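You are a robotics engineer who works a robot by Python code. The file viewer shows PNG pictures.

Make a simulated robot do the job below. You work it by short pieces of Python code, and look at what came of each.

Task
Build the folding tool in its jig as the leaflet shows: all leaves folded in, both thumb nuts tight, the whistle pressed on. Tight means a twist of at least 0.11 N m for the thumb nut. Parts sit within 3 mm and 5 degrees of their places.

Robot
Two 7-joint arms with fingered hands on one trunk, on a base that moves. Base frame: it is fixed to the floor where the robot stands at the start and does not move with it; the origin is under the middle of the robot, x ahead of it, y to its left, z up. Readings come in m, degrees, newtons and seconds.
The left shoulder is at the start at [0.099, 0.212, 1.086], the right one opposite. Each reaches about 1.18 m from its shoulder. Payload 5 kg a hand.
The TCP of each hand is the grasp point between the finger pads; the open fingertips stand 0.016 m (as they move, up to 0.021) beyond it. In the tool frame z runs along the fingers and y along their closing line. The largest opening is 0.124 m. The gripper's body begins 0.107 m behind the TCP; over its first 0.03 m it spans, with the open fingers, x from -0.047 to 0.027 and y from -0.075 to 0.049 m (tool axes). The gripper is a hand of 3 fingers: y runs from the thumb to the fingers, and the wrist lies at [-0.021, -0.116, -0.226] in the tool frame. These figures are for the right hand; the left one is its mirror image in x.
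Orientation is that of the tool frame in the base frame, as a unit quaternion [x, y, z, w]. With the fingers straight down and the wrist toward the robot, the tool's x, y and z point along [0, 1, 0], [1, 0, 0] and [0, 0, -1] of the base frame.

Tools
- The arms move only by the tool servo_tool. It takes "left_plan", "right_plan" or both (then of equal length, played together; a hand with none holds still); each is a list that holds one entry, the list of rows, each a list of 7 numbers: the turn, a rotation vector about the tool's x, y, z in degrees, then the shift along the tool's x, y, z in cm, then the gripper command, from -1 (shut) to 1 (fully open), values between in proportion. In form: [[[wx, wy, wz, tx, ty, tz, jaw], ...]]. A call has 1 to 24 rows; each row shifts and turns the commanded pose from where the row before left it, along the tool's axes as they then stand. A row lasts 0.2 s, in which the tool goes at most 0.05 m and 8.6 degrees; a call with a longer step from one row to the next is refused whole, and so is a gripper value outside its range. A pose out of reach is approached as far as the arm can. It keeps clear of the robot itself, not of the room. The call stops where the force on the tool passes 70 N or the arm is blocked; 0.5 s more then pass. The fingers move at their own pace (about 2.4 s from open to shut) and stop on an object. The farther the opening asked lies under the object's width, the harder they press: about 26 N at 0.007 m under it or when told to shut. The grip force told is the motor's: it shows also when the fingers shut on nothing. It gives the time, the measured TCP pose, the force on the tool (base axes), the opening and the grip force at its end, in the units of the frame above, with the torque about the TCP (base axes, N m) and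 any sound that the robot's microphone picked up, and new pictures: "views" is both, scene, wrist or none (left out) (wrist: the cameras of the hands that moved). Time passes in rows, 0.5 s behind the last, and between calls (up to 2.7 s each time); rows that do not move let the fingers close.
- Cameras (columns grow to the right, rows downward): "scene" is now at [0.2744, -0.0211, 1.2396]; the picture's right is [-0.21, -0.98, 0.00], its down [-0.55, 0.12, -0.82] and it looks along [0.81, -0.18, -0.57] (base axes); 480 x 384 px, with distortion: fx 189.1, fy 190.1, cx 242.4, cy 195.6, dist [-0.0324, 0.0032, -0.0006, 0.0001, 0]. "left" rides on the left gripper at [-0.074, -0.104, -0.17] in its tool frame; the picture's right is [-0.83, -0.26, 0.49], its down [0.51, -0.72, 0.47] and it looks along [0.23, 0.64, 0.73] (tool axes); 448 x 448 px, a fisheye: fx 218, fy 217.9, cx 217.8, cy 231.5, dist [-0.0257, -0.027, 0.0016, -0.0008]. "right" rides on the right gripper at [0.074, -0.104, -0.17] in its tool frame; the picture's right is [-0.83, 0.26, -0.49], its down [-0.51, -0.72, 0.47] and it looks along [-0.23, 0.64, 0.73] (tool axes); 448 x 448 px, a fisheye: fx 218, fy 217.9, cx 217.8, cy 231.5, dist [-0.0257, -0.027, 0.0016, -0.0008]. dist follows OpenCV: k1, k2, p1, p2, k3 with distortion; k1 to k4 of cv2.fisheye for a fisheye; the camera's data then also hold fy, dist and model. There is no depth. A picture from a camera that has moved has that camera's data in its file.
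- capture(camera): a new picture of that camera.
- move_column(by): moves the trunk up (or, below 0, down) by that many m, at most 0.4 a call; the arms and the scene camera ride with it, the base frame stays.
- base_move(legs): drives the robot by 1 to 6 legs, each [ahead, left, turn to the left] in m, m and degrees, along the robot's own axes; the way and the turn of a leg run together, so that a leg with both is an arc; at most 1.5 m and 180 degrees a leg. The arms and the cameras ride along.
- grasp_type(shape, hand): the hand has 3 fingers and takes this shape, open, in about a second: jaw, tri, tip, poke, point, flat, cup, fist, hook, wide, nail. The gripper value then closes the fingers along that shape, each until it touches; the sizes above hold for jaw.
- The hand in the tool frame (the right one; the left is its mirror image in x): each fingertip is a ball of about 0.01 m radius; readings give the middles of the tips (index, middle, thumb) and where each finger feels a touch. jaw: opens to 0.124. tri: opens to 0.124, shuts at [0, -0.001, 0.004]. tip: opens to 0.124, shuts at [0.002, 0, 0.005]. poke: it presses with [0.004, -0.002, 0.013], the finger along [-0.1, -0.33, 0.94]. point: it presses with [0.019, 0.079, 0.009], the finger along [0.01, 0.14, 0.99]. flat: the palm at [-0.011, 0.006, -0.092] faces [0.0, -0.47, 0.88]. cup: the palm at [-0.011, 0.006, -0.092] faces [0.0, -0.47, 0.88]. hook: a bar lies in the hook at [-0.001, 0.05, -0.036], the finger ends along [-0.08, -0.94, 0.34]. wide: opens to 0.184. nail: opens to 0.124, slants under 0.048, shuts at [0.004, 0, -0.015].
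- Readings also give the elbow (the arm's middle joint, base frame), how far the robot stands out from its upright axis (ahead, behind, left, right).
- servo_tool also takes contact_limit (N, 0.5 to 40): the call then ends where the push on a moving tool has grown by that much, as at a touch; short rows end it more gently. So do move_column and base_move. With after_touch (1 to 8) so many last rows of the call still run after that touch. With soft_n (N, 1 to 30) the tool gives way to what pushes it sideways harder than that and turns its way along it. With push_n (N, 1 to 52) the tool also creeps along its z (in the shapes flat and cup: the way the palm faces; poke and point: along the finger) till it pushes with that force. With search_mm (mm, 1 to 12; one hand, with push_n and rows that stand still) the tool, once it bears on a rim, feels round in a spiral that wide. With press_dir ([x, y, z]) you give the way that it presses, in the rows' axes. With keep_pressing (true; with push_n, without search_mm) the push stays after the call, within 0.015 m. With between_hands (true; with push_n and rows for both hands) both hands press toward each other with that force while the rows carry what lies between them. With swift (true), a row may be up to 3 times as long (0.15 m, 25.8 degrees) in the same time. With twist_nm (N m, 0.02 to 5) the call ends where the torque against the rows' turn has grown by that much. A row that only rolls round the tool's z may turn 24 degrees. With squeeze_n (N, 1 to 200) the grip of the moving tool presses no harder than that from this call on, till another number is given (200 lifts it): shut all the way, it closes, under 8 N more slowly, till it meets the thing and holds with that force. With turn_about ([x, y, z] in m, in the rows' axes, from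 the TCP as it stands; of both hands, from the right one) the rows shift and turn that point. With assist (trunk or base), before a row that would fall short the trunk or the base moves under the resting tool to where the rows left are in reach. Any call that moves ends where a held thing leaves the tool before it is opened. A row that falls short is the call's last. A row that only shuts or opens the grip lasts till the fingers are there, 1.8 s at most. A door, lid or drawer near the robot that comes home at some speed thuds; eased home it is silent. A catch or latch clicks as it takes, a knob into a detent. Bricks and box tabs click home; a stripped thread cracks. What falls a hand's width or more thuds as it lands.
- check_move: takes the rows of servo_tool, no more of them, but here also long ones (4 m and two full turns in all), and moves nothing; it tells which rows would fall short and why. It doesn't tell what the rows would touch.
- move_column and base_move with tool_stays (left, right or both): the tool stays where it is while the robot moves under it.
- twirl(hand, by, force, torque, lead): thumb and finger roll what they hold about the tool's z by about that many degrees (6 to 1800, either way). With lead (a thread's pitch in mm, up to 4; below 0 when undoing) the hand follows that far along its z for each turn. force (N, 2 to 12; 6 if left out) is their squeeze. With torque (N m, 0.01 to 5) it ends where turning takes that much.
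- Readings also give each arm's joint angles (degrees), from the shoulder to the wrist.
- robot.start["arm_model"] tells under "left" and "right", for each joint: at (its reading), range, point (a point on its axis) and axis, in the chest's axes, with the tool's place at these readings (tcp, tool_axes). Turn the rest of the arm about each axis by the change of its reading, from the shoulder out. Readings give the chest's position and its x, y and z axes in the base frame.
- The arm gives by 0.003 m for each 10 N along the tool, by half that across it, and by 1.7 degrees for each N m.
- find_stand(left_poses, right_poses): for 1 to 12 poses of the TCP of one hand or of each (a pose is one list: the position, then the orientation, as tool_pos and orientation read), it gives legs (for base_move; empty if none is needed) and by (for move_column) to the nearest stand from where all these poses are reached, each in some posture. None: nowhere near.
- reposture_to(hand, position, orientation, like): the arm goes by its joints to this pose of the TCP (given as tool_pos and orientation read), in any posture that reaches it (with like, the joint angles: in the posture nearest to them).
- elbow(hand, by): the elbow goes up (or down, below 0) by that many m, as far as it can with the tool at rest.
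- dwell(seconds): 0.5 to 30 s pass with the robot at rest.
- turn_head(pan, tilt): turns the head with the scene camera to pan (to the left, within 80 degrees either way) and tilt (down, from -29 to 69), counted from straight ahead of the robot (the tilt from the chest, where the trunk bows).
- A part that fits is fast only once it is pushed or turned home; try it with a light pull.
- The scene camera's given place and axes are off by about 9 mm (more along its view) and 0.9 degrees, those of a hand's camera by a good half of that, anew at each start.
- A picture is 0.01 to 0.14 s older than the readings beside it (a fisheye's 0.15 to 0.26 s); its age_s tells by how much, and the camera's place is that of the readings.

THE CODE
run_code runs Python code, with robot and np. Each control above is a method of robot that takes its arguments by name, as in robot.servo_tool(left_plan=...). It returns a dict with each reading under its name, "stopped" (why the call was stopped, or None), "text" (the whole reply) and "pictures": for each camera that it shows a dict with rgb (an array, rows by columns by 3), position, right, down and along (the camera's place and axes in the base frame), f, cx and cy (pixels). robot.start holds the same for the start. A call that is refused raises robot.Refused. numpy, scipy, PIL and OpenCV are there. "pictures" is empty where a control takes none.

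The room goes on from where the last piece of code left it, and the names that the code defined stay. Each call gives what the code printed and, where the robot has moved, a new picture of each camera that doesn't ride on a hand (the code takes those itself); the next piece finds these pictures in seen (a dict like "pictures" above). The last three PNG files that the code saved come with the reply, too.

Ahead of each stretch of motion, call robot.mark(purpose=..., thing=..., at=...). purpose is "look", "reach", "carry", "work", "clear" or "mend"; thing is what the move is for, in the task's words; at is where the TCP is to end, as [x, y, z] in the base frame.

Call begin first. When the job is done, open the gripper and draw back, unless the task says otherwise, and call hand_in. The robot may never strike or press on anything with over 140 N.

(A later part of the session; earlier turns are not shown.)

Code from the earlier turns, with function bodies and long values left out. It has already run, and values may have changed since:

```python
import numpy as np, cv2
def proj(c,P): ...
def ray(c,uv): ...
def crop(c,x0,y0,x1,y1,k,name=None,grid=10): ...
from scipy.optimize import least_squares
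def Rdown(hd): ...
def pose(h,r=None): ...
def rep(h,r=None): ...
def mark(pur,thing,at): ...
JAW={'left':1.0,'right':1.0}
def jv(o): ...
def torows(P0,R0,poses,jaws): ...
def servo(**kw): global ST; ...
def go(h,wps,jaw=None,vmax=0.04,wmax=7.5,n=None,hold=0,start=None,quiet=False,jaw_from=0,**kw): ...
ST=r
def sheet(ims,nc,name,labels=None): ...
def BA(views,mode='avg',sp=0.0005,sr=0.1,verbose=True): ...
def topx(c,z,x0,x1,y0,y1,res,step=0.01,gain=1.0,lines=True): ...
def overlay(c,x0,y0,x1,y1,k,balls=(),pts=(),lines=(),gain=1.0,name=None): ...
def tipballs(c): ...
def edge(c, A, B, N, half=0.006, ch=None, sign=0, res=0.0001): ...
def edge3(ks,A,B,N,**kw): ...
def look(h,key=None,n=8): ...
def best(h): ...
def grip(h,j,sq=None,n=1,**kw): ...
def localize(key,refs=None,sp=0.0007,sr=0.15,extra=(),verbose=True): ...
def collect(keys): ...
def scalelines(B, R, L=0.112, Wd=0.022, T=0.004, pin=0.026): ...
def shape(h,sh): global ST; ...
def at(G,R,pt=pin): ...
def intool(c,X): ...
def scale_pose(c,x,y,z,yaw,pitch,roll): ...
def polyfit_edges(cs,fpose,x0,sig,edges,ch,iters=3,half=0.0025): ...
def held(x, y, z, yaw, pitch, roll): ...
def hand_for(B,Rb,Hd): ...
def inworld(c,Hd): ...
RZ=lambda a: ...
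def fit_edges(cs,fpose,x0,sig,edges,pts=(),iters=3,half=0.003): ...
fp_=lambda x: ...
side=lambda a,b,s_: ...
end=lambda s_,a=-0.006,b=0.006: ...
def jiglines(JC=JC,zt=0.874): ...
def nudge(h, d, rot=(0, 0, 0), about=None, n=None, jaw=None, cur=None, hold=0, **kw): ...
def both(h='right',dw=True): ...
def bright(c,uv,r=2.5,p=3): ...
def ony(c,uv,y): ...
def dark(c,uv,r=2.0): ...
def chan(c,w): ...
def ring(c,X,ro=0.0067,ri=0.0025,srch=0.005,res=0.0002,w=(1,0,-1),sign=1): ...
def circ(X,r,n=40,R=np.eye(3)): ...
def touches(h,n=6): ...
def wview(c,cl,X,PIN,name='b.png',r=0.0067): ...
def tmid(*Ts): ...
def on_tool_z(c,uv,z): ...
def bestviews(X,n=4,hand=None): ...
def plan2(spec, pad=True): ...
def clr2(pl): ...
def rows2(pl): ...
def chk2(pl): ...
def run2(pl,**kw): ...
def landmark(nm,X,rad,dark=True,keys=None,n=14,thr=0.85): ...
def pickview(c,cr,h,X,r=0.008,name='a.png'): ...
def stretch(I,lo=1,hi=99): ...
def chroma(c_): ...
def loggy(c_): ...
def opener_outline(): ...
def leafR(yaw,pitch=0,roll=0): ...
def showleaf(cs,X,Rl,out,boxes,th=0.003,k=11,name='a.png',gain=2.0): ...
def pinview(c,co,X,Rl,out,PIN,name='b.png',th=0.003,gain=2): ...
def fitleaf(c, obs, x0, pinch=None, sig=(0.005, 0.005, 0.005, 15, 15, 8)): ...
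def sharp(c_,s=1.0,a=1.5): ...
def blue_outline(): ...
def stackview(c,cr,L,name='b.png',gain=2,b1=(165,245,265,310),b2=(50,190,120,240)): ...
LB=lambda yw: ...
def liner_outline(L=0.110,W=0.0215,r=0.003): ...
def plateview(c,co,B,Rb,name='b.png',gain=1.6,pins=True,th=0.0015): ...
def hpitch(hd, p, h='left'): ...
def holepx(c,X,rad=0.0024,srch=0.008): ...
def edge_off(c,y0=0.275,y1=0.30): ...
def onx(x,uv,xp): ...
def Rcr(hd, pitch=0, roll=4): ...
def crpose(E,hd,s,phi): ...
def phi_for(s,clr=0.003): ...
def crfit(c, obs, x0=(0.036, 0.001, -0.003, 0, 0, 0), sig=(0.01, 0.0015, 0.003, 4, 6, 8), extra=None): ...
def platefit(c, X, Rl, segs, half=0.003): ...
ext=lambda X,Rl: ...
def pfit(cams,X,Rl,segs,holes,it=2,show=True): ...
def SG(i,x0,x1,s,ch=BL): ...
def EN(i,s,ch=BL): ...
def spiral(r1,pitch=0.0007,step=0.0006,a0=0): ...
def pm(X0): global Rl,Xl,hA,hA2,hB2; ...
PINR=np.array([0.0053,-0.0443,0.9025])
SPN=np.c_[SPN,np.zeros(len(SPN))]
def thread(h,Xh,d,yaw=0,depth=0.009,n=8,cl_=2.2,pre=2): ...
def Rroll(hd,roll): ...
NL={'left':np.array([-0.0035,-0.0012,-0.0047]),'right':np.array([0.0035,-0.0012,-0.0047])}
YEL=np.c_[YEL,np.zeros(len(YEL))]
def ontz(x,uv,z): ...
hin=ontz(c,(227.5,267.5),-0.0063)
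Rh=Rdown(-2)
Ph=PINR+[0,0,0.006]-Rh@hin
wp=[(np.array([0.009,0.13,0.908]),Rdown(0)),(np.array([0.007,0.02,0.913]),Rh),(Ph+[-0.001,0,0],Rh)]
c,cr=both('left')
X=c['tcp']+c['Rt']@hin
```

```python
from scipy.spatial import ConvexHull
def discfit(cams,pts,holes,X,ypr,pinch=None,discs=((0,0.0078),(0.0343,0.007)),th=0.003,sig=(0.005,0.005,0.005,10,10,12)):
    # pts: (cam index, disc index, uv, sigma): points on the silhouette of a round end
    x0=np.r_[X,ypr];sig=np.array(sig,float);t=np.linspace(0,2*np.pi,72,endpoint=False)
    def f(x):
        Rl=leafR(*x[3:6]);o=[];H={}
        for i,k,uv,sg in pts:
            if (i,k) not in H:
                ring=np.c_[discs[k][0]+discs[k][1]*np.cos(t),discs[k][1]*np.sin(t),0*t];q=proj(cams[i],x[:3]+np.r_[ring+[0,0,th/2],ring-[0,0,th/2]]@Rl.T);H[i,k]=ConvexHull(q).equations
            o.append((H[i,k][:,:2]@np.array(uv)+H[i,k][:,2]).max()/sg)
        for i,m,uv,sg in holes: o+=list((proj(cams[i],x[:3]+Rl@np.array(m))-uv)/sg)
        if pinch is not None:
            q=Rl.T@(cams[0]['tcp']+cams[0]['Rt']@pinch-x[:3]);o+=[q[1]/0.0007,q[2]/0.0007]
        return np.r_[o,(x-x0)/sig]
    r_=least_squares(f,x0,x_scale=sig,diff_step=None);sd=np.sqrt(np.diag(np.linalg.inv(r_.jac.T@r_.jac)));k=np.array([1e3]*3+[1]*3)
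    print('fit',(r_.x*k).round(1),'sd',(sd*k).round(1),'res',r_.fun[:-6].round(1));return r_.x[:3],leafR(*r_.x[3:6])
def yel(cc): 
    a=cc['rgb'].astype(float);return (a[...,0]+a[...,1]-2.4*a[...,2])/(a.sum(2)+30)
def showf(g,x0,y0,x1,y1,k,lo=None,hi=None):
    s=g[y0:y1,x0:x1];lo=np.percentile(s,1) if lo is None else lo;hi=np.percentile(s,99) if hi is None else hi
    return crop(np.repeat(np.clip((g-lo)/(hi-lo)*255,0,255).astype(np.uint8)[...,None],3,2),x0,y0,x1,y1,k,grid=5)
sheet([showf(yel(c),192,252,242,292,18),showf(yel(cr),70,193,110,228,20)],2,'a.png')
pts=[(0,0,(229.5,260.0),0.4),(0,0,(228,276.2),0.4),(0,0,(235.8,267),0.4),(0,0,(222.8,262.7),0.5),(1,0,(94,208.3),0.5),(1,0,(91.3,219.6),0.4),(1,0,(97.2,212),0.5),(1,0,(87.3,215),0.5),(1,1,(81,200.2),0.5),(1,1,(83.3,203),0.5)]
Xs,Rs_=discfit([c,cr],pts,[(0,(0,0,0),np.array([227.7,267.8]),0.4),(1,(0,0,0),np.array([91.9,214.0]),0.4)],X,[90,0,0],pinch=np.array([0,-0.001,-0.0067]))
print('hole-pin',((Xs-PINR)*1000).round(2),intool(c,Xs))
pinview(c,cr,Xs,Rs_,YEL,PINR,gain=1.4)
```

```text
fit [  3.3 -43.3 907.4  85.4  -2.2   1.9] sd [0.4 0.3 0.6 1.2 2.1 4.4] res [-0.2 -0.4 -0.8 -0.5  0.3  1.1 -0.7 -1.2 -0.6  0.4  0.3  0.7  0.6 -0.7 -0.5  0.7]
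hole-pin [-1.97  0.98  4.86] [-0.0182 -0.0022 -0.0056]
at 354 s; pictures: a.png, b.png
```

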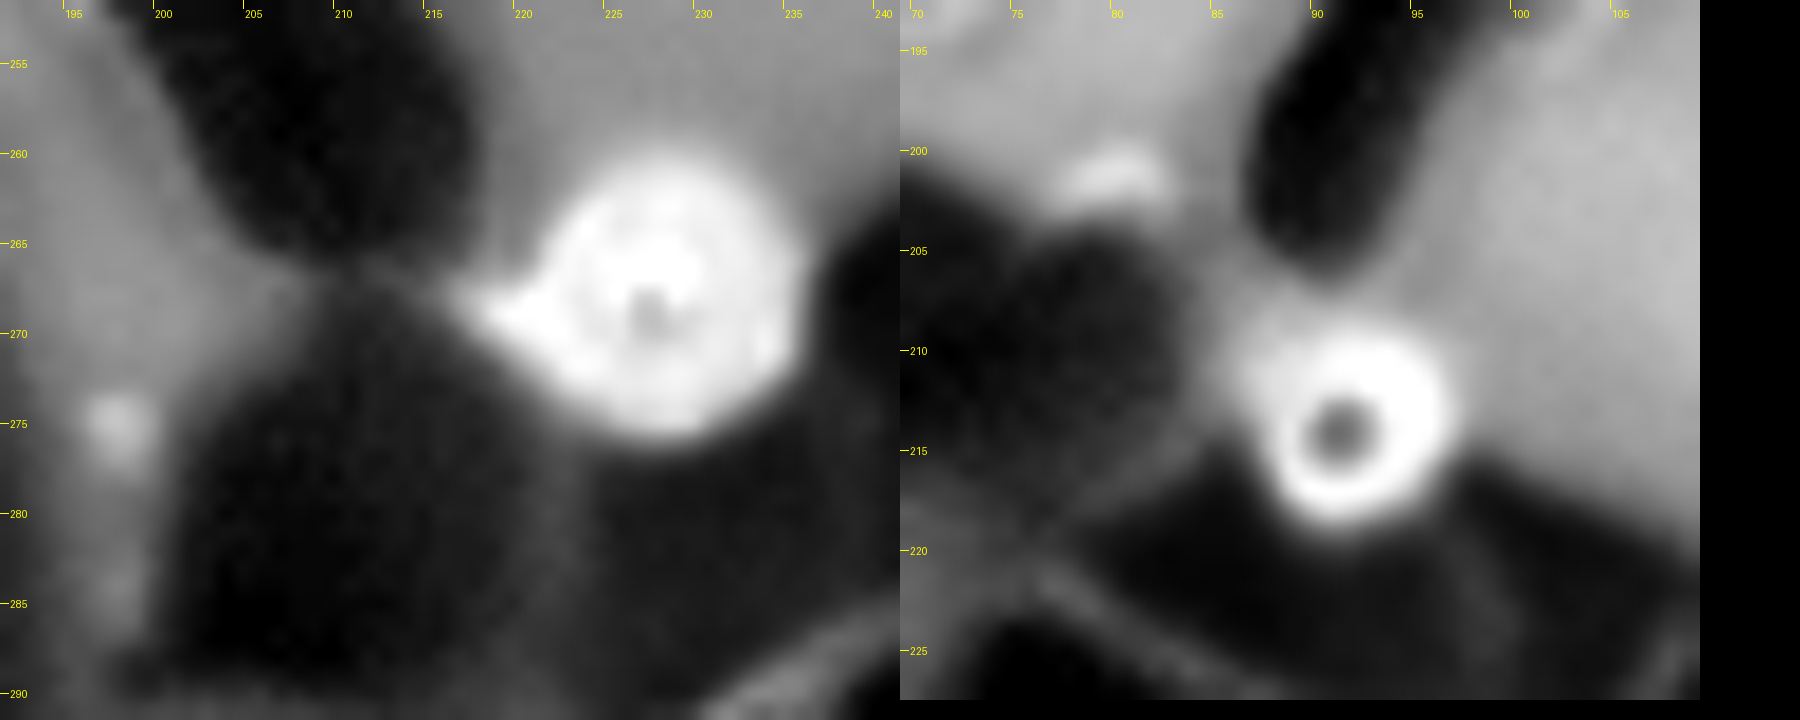

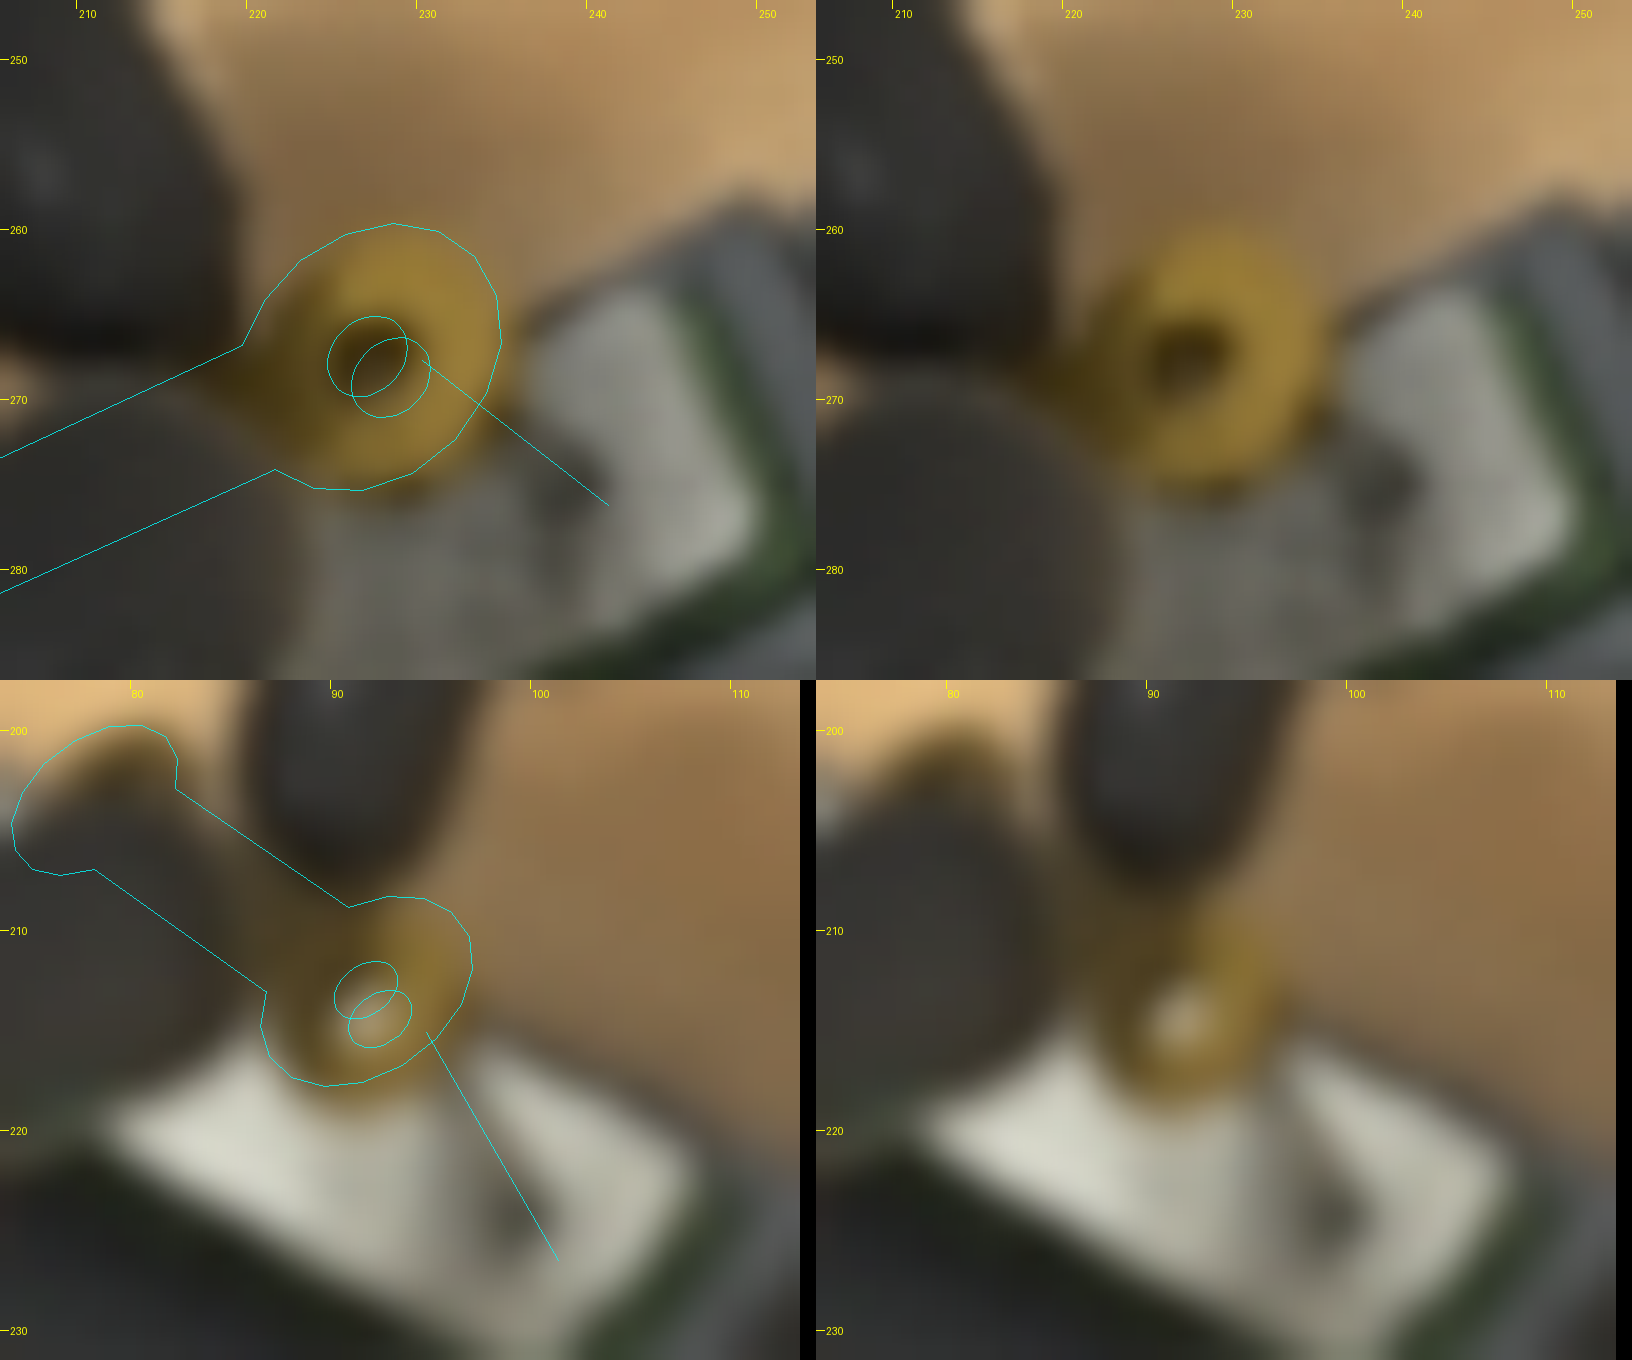

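```python
PINR=np.array([0.0049,-0.0443,0.9025]);PINL=np.array([0.0051,0.0462,0.9025])
mark('carry','yellow leaf',pose('left')[0]-[0,0,0.01])
r=thread('left',Xs,[0.0016,-0.001,0],yaw=4.3,depth=0.0105,n=8)
c,cr=both('left')
hin=np.array([-0.0182,-0.0022,-0.0056]);X=c['tcp']+c['Rt']@hin;print(X)
pinview(c,cr,X,leafR(90),YEL,PINR,gain=1.6)
```

```text
left t 356.1 P [ 0.0064 -0.0276  0.8895] hd 2.1 z [ 0.003  0.001 -1.   ] F [ 0.1 -0.4 -0.2] M [ 0.004 -0.009 -0.01 ] open 0.0023 g 5.1 q [77.6, 24.8, -60.2, 119.9, 22.8, -104.2, 67.8] stop None
   err mm [ 1.3 -1.6 -1.8]
touch [[0.0006, 0.0037, -0.0061], None, [0.0012, -0.0045, -0.0055]] tips [[-0.0053, 0.0104, -0.0154], [-0.0029, -0.0138, -0.0167]] open 0.0023 meanF [0.2 0.2 0.1]
L132 leaf pts 37 rms 0.11 {'jsR': [-0.2, -0.1], 'nutL': [-0.1, -0.2], 'l2n': [0.1, 0.1]} d [1.27 1.8  0.  ] [0.03 0.1  0.04] tcp [ 0.0073 -0.0258  0.8897]
R132 leaf pts 19 rms 0.12 {'jsR': [-0.1, -0.1], 'l2n': [-0.0, -0.0], 'l2f': [0.1, 0.2]} d [-0.1   0.43  0.12] [ 0.    0.02 -0.03] tcp [-0.0009 -0.2306  0.9101]
[ 0.0058 -0.0441  0.8953]
at 357 s; pictures: scene, b.png
```

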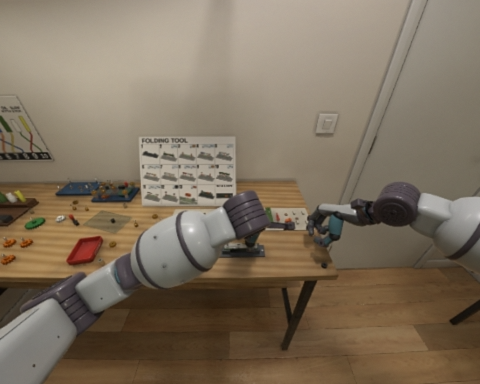

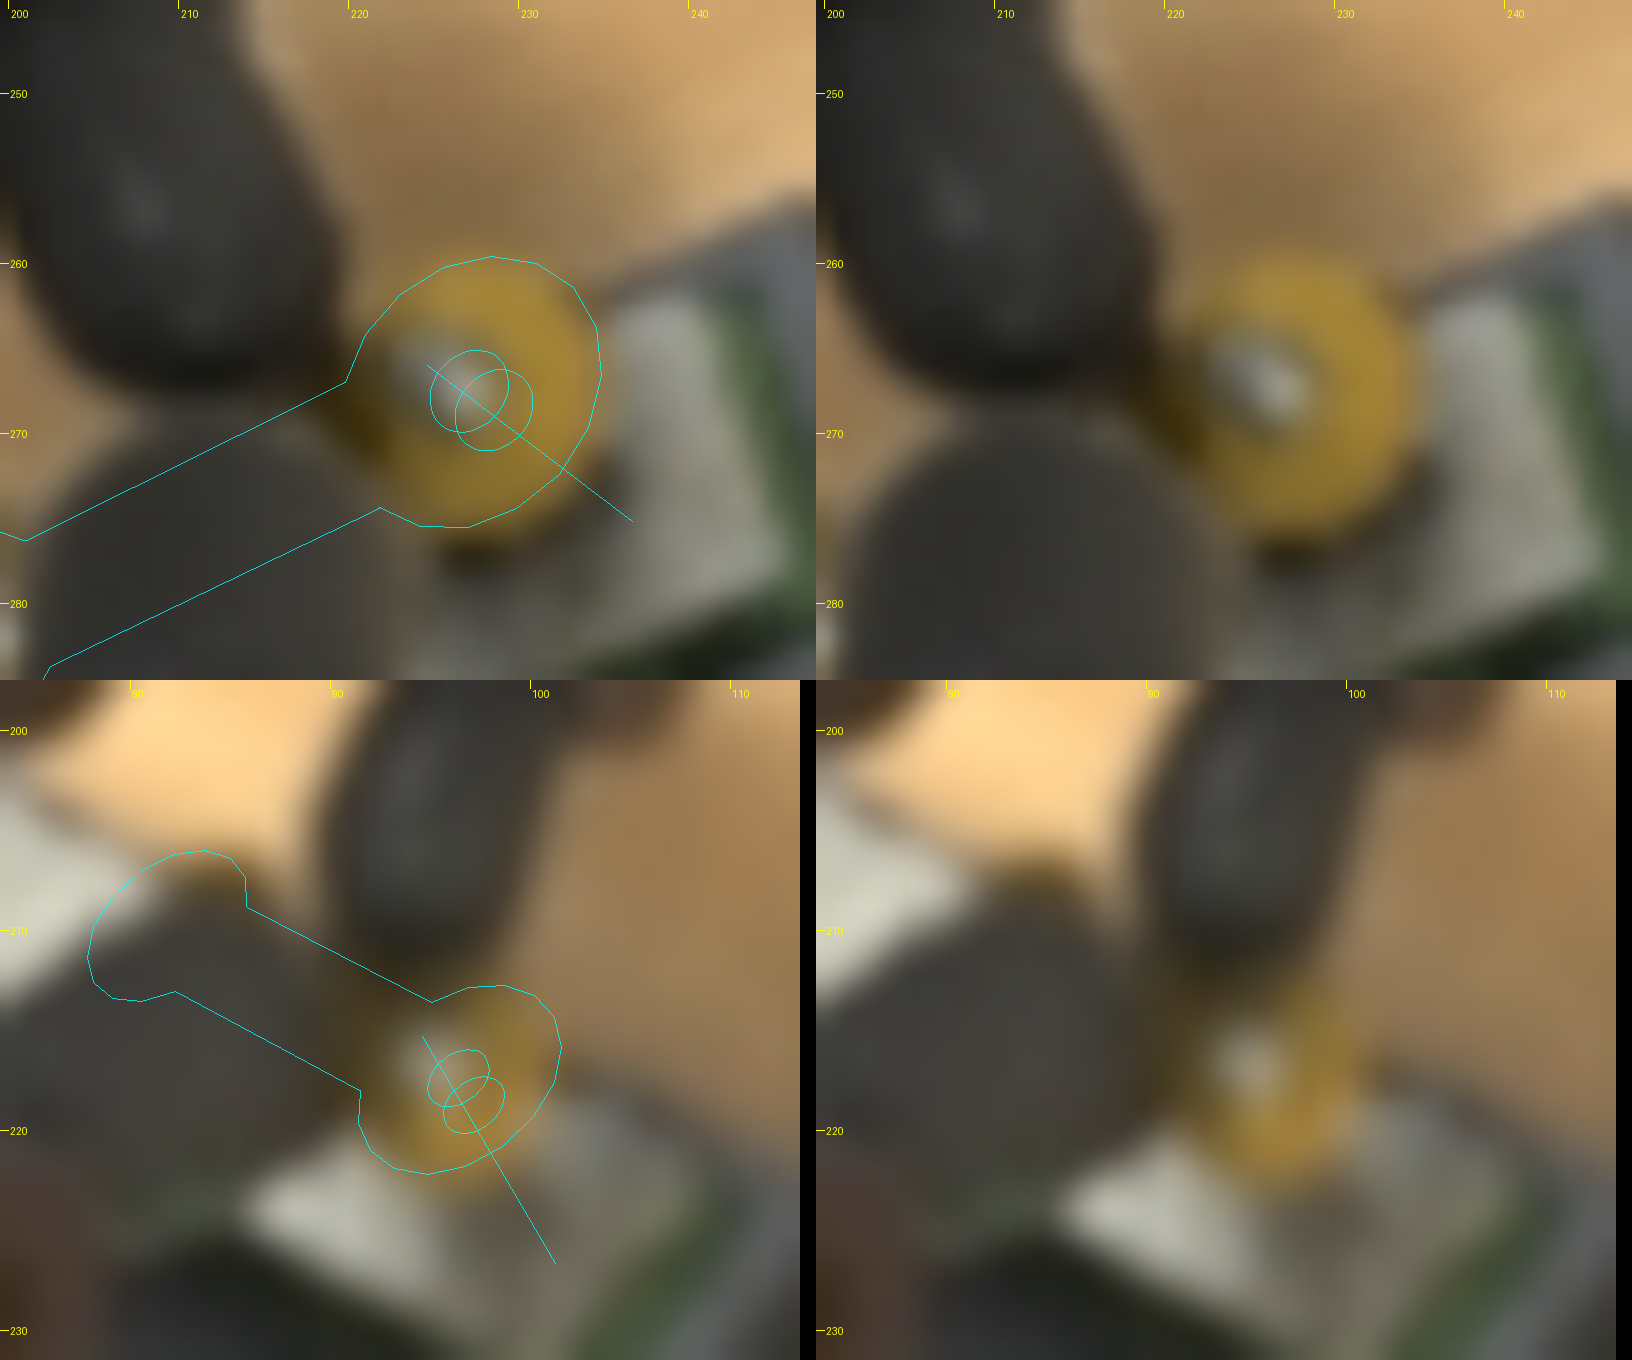

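```python
mark('carry','yellow leaf',pose('left')[0]-[0,0,0.012])
r=nudge('left',[-0.0006,0,-0.0124],n=9,contact_limit=2.2)
c,cr=both('left')
def seatL(z,o1,o2): return [np.array([PINL[0],PINL[1],z])+o1@leafR(-90).T,np.array([PINR[0],PINR[1],z])+o2@leafR(90).T]
stackview(c,cr,seatL(0.885,SPN,YEL),b1=(170,245,260,305),b2=(55,192,120,237),gain=1.6)
print(c['tcp']+c['Rt']@hin)
```

```text
left t 358.4 P [ 0.0048 -0.027   0.8839] hd 2.1 z [ 0.003  0.001 -1.   ] F [-0.6  0.4  1.2] M [-0.021 -0.03   0.   ] open 0.002 g 5.1 q [77.2, 24.9, -60.3, 119.9, 22.4, -103.9, 67.9] stop stopped in row 6 (left hand): the force on the tool changed by as much as was asked; the commanded pose now lies on the row's line, as far along as the tool got
touch [[-0.0009, 0.0031, -0.0071], None, [-0.0009, -0.0056, -0.0074]] tips [[-0.0053, 0.0104, -0.0154], [-0.0029, -0.0138, -0.0167]] open 0.002 meanF [-0.3 -0.2  0.8]
L133 leaf pts 37 rms 0.1 {'jsR': [-0.0, -0.0], 'nutL': [-0.2, -0.1], 'l2n': [-0.0, 0.0]} d [1.23 1.44 0.75] [ 0.04  0.12 -0.03] tcp [ 0.0066 -0.0258  0.8853]
R133 leaf pts 19 rms 0.12 {'jsR': [-0.1, -0.1], 'l2n': [0.1, 0.1]} d [0.2  0.55 0.18] [-0.01  0.02 -0.02] tcp [-0.0007 -0.2304  0.9102]
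[ 0.005  -0.0441  0.8909]
at 359 s; pictures: scene, b.png
```

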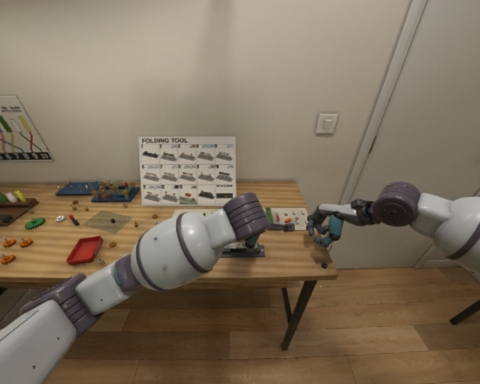

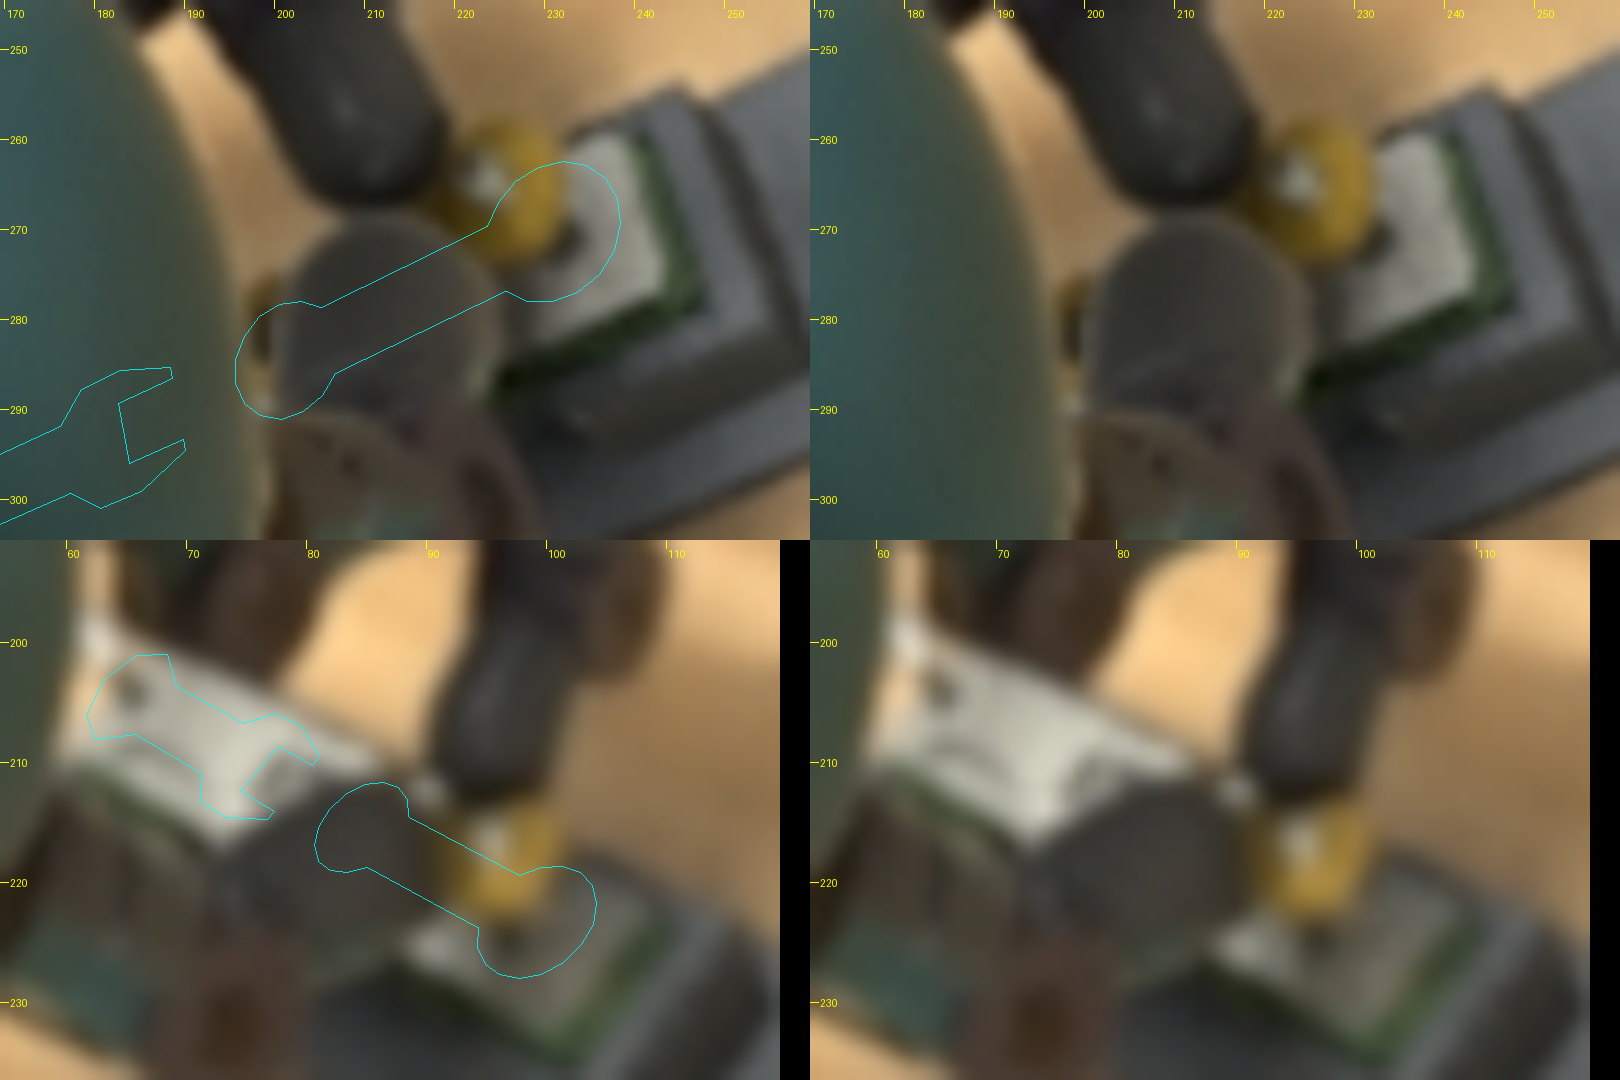

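```python
mark('work','yellow leaf',pose('left')[0]-[0,0,0.007])
r=grip('left',-1,n=7,push_n=2)
c,cr=both('left')
stackview(c,cr,seatL(0.885,SPN,YEL),b1=(170,245,260,305),b2=(55,192,120,237),gain=1.6)
print(c['tcp']+c['Rt']@hin)
```

```text
left t 360.8 P [ 0.0049 -0.0267  0.8836] hd 2.1 z [ 0.003  0.001 -1.   ] F [0.4 0.7 1.7] M [-0.015 -0.017  0.   ] open 0.0024 g 4.8 q [77.2, 24.9, -60.3, 119.9, 22.4, -103.9, 67.9] stop None
   tips [[-0.0072, 0.0101, -0.015], [0.0134, -0.0028, -0.0688], [-0.0029, -0.0138, -0.0167]] ['left_touch: [[-0.002, 0.0024, -0.007], -, [-0.0016, -0.0052, -0.0081]]']
touch [[-0.0014, 0.0033, -0.0064], None, [-0.0007, -0.0044, -0.008]] tips [[-0.0072, 0.0101, -0.015], [-0.0029, -0.0138, -0.0167]] open 0.0024 meanF [0.2 1.1 1.9]
L134 leaf pts 37 rms 0.16 {'jsR': [-0.2, -0.0], 'nutL': [-0.2, -0.2], 'l2n': [0.3, -0.0]} d [1.13 1.37 0.65] [ 0.06  0.12 -0.01] tcp [ 0.0065 -0.0256  0.8849]
R134 leaf pts 18 rms 0.12 {'jsR': [-0.2, -0.0], 'l2n': [0.1, 0.1], 'l2f': [0.2, -0.4]} d [-0.15  0.09  0.05] [-0.12  0.02  0.03] tcp [-0.0005 -0.2302  0.9103]
[ 0.005  -0.0439  0.8905]
at 362 s; pictures: scene, b.png
```

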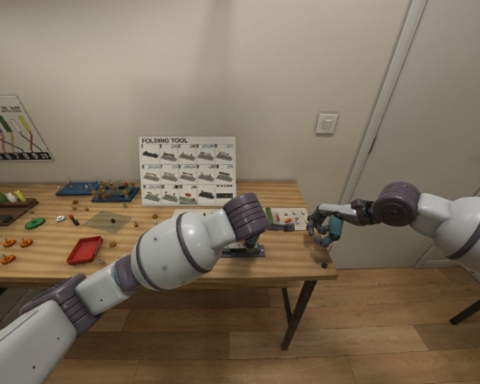

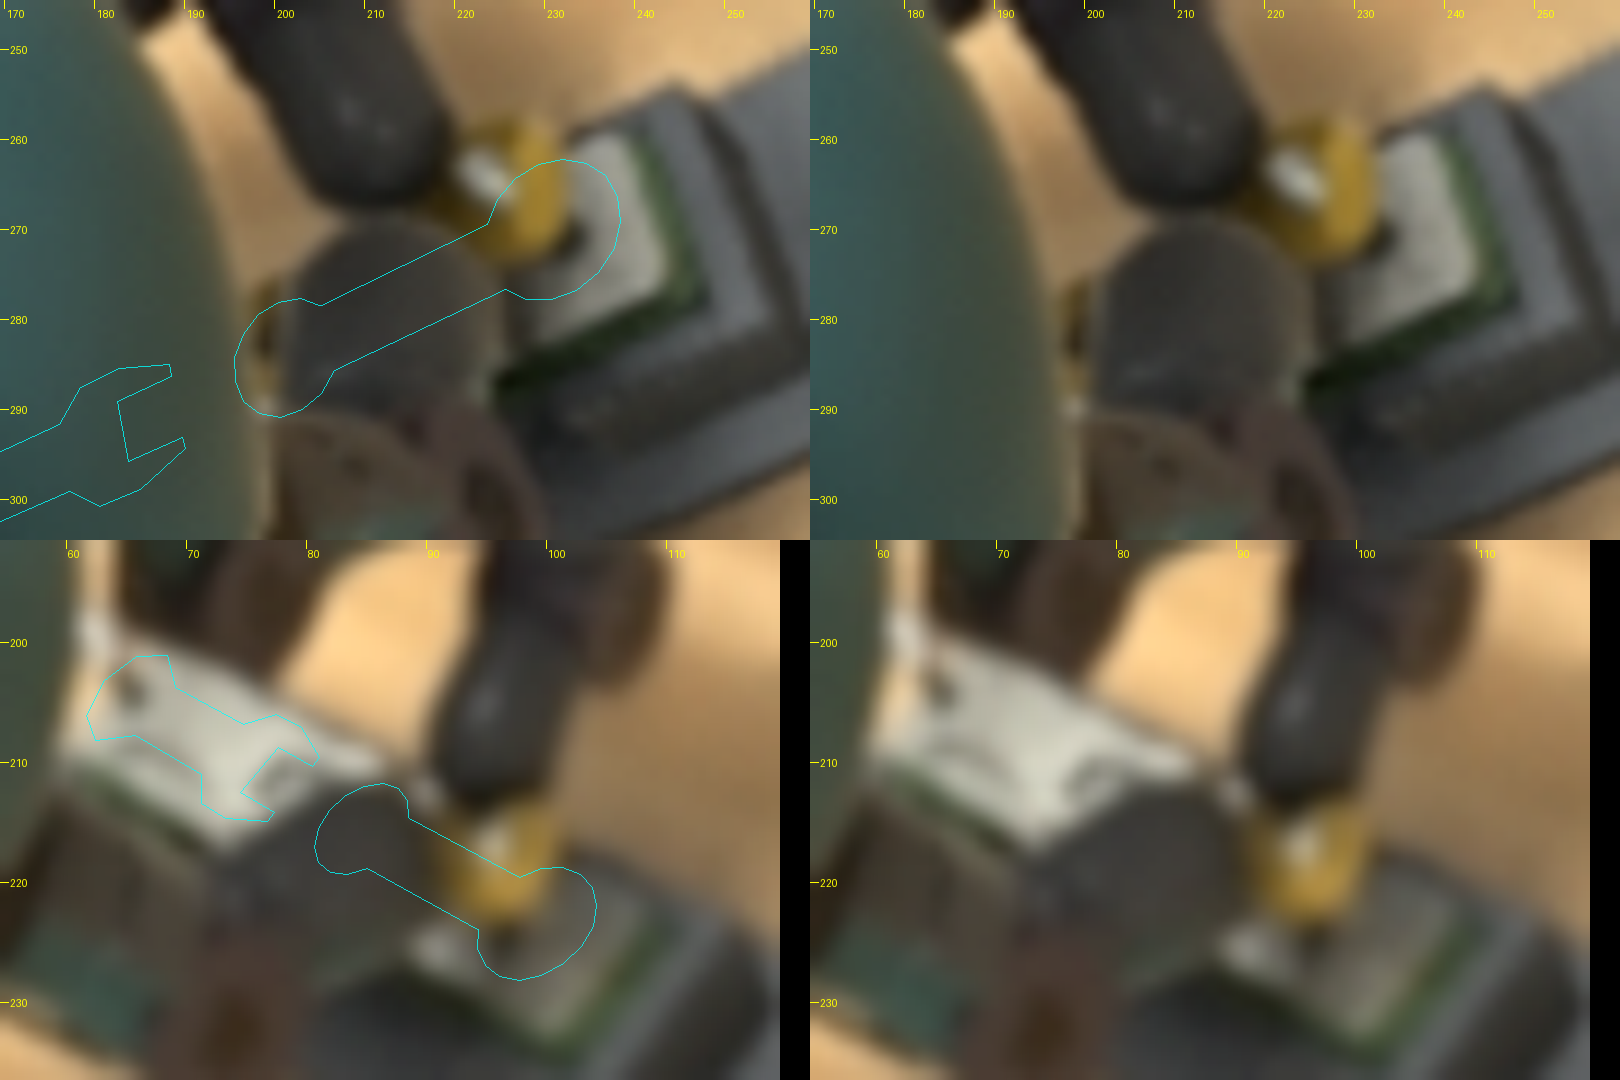

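```python
mark('mend','yellow leaf',pose('left')[0]+[0,0,0.001])
P0,R0=pose('left')
JAW['left']=jv(0.009)
r=servo(left_plan=[torows(P0,R0,[(P0+[0,0,0.001],R0)]*2,[-1,JAW['left']])]);rep('left')
c,cr=both('left')
stackview(c,cr,seatL(0.885,SPN,YEL),b1=(170,245,260,305),b2=(55,192,120,237),gain=1.6)
```

```text
left t 363.2 P [ 0.0049 -0.0274  0.8839] hd 2.1 z [ 0.003  0.001 -1.   ] F [-0.5 -0.4 -1. ] M [-0.009 -0.004  0.   ] open 0.009 g 0.1 q [77.2, 24.8, -60.3, 119.9, 22.4, -104.0, 67.9] stop None
touch None tips [[-0.0054, 0.0152, -0.0133], [-0.0041, -0.0161, -0.0162]] open 0.0094 meanF [ 0.1 -0.   0.3]
L135 leaf pts 37 rms 0.1 {'jsR': [-0.1, -0.1], 'nutL': [-0.2, -0.1], 'l2n': [0.1, 0.2]} d [1.18 1.43 0.61] [ 0.08  0.11 -0.01] tcp [ 0.0065 -0.0262  0.8852]
R135 leaf pts 19 rms 0.13 {'jsR': [-0.1, -0.1], 'l2n': [0.0, 0.1]} d [-0.23  0.21 -0.15] [-0.07  0.04  0.01] tcp [-0.0005 -0.2302  0.91  ]
at 364 s; pictures: scene, b.png
```

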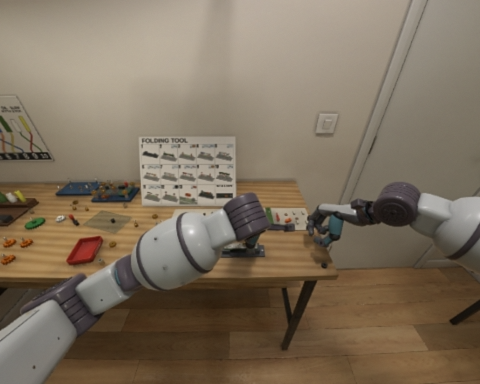

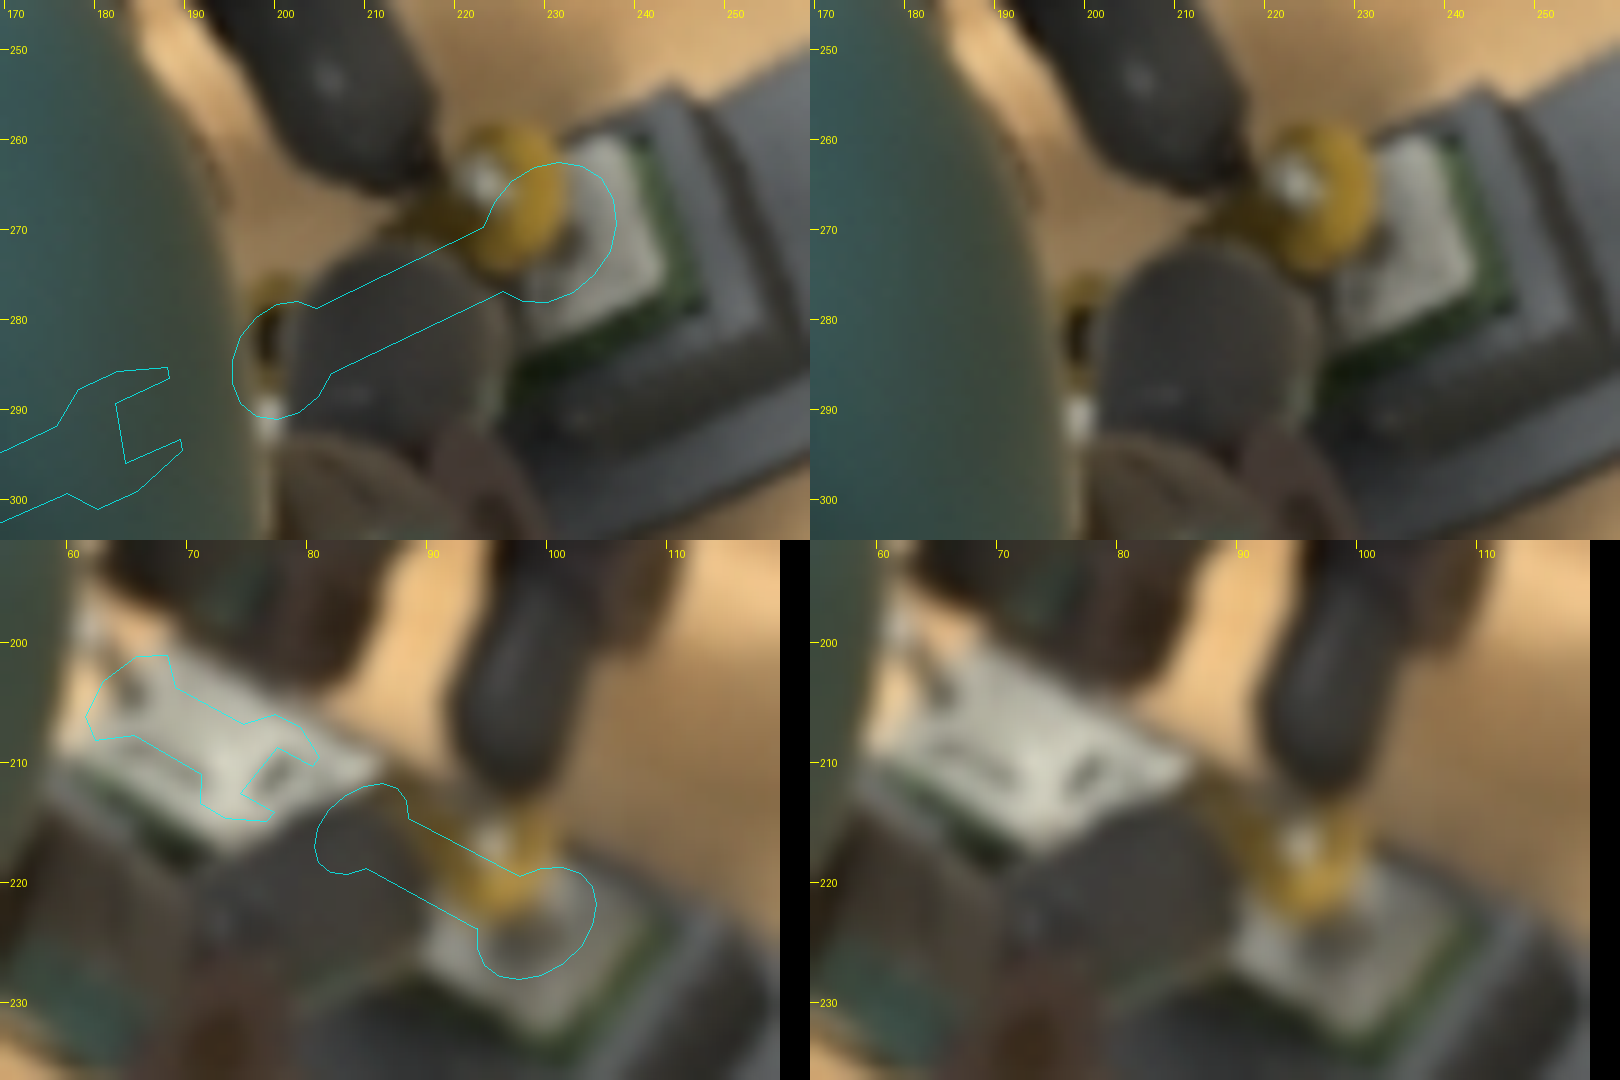

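```python
P0,R0=pose('left');bias=P0-c['tcp']
SP=np.array([-0.0042,-0.0007,-0.0047])
Pt=np.array([PINR[0],PINR[1],0.9035])-R0@SP+bias
mark('mend','yellow leaf',Pt)
r=go('left',[(P0+[0,-0.001,0.012],R0),(Pt,R0)],n=6,jaw=jv(0.005),jaw_from=4)
c,cr=both('left')
print('SP',c['tcp']+c['Rt']@SP)
stackview(c,cr,seatL(0.885,SPN,YEL),b1=(170,245,260,305),b2=(55,187,120,232),gain=1.6)
```

```text
left t 365.3 P [ 0.0044 -0.041   0.8996] hd 2.1 z [ 0.002  0.003 -1.   ] F [-0.2  0.  -0.5] M [-0.015 -0.017  0.   ] open 0.0054 g 0.1 q [78.2, 22.8, -60.1, 119.5, 22.6, -106.0, 67.9] stop None
   err mm [0.6 0.3 2.1] deg [0.16 0.03 0.  ] rows 6
touch None tips [[-0.0069, 0.0126, -0.0143], [-0.0026, -0.0126, -0.0159]] open 0.0045 meanF [ 0.3 -0.2 -0.1]
L136 leaf pts 36 rms 0.13 {'jsR': [-0.3, -0.2], 'nutL': [-0.1, -0.2], 'l2n': [0.1, 0.0], 'l2f': [1.1, 0.8]} d [ 1.16  0.6  -0.54] [ 0.07  0.13 -0.02] tcp [ 0.005  -0.0401  0.8989]
R136 leaf pts 19 rms 0.13 {'jsR': [-0.1, -0.0], 'l2n': [0.0, 0.1], 'l2f': [0.2, -0.0]} d [-0.41  0.02 -0.11] [-0.08  0.02  0.01] tcp [-0.0007 -0.2304  0.91  ]
SP [ 0.0044 -0.0444  0.9036]
at 366 s; pictures: scene, b.png
```

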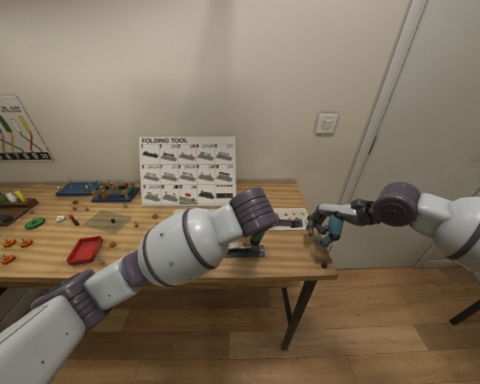

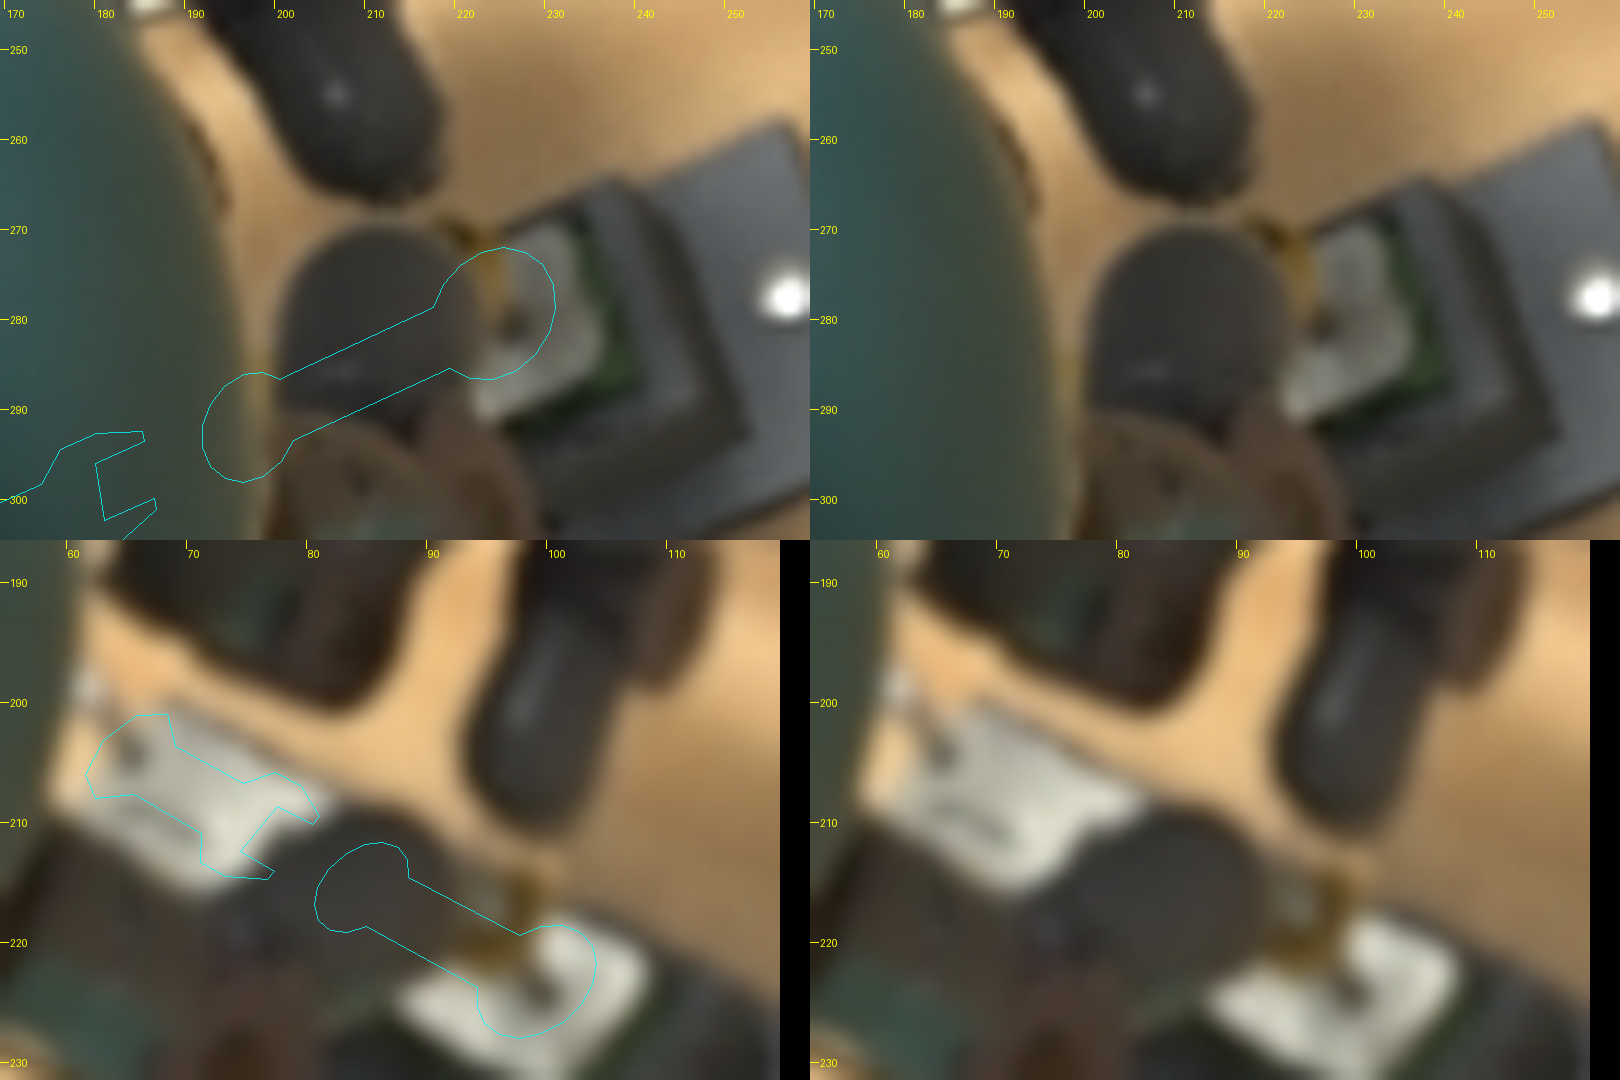

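```python
mark('work','yellow leaf',pose('left')[0]-[0,0,0.018])
r=nudge('left',[0,0,-0.0188],n=12,contact_limit=2.5)
c,cr=both('left')
print('SP',c['tcp']+c['Rt']@SP)
stackview(c,cr,seatL(0.885,SPN,YEL),b1=(170,245,260,305),b2=(55,192,120,237),gain=1.6)
```

```text
left t 368.4 P [ 0.0055 -0.0409  0.8808] hd 2.1 z [ 0.003  0.001 -1.   ] F [-0.6 -0.   0.2] M [-0.035  0.008  0.   ] open 0.0045 g 0.1 q [77.0, 23.1, -60.7, 118.9, 21.3, -104.3, 67.9] stop None
touch [None, None, [-0.0037, -0.0029, -0.0161]] tips [[-0.0069, 0.0126, -0.0143], [-0.0026, -0.0126, -0.0159]] open 0.0045 meanF [-0.4  0.1  0.5]
L137 leaf pts 34 rms 0.11 {'jsR': [-0.1, -0.0], 'nutL': [-0.2, -0.1], 'l2n': [0.1, 0.0]} d [0.53 1.32 0.5 ] [ 0.06  0.12 -0.01] tcp [ 0.0059 -0.0397  0.8812]
R137 leaf pts 19 rms 0.12 {'jsR': [-0.1, -0.1], 'l2n': [0.0, 0.1], 'l2f': [0.1, 0.2]} d [-0.32  0.13 -0.2 ] [-0.07  0.04  0.  ] tcp [-0.0007 -0.2303  0.91  ]
SP [ 0.0054 -0.0439  0.8859]
at 369 s; pictures: scene, b.png
```

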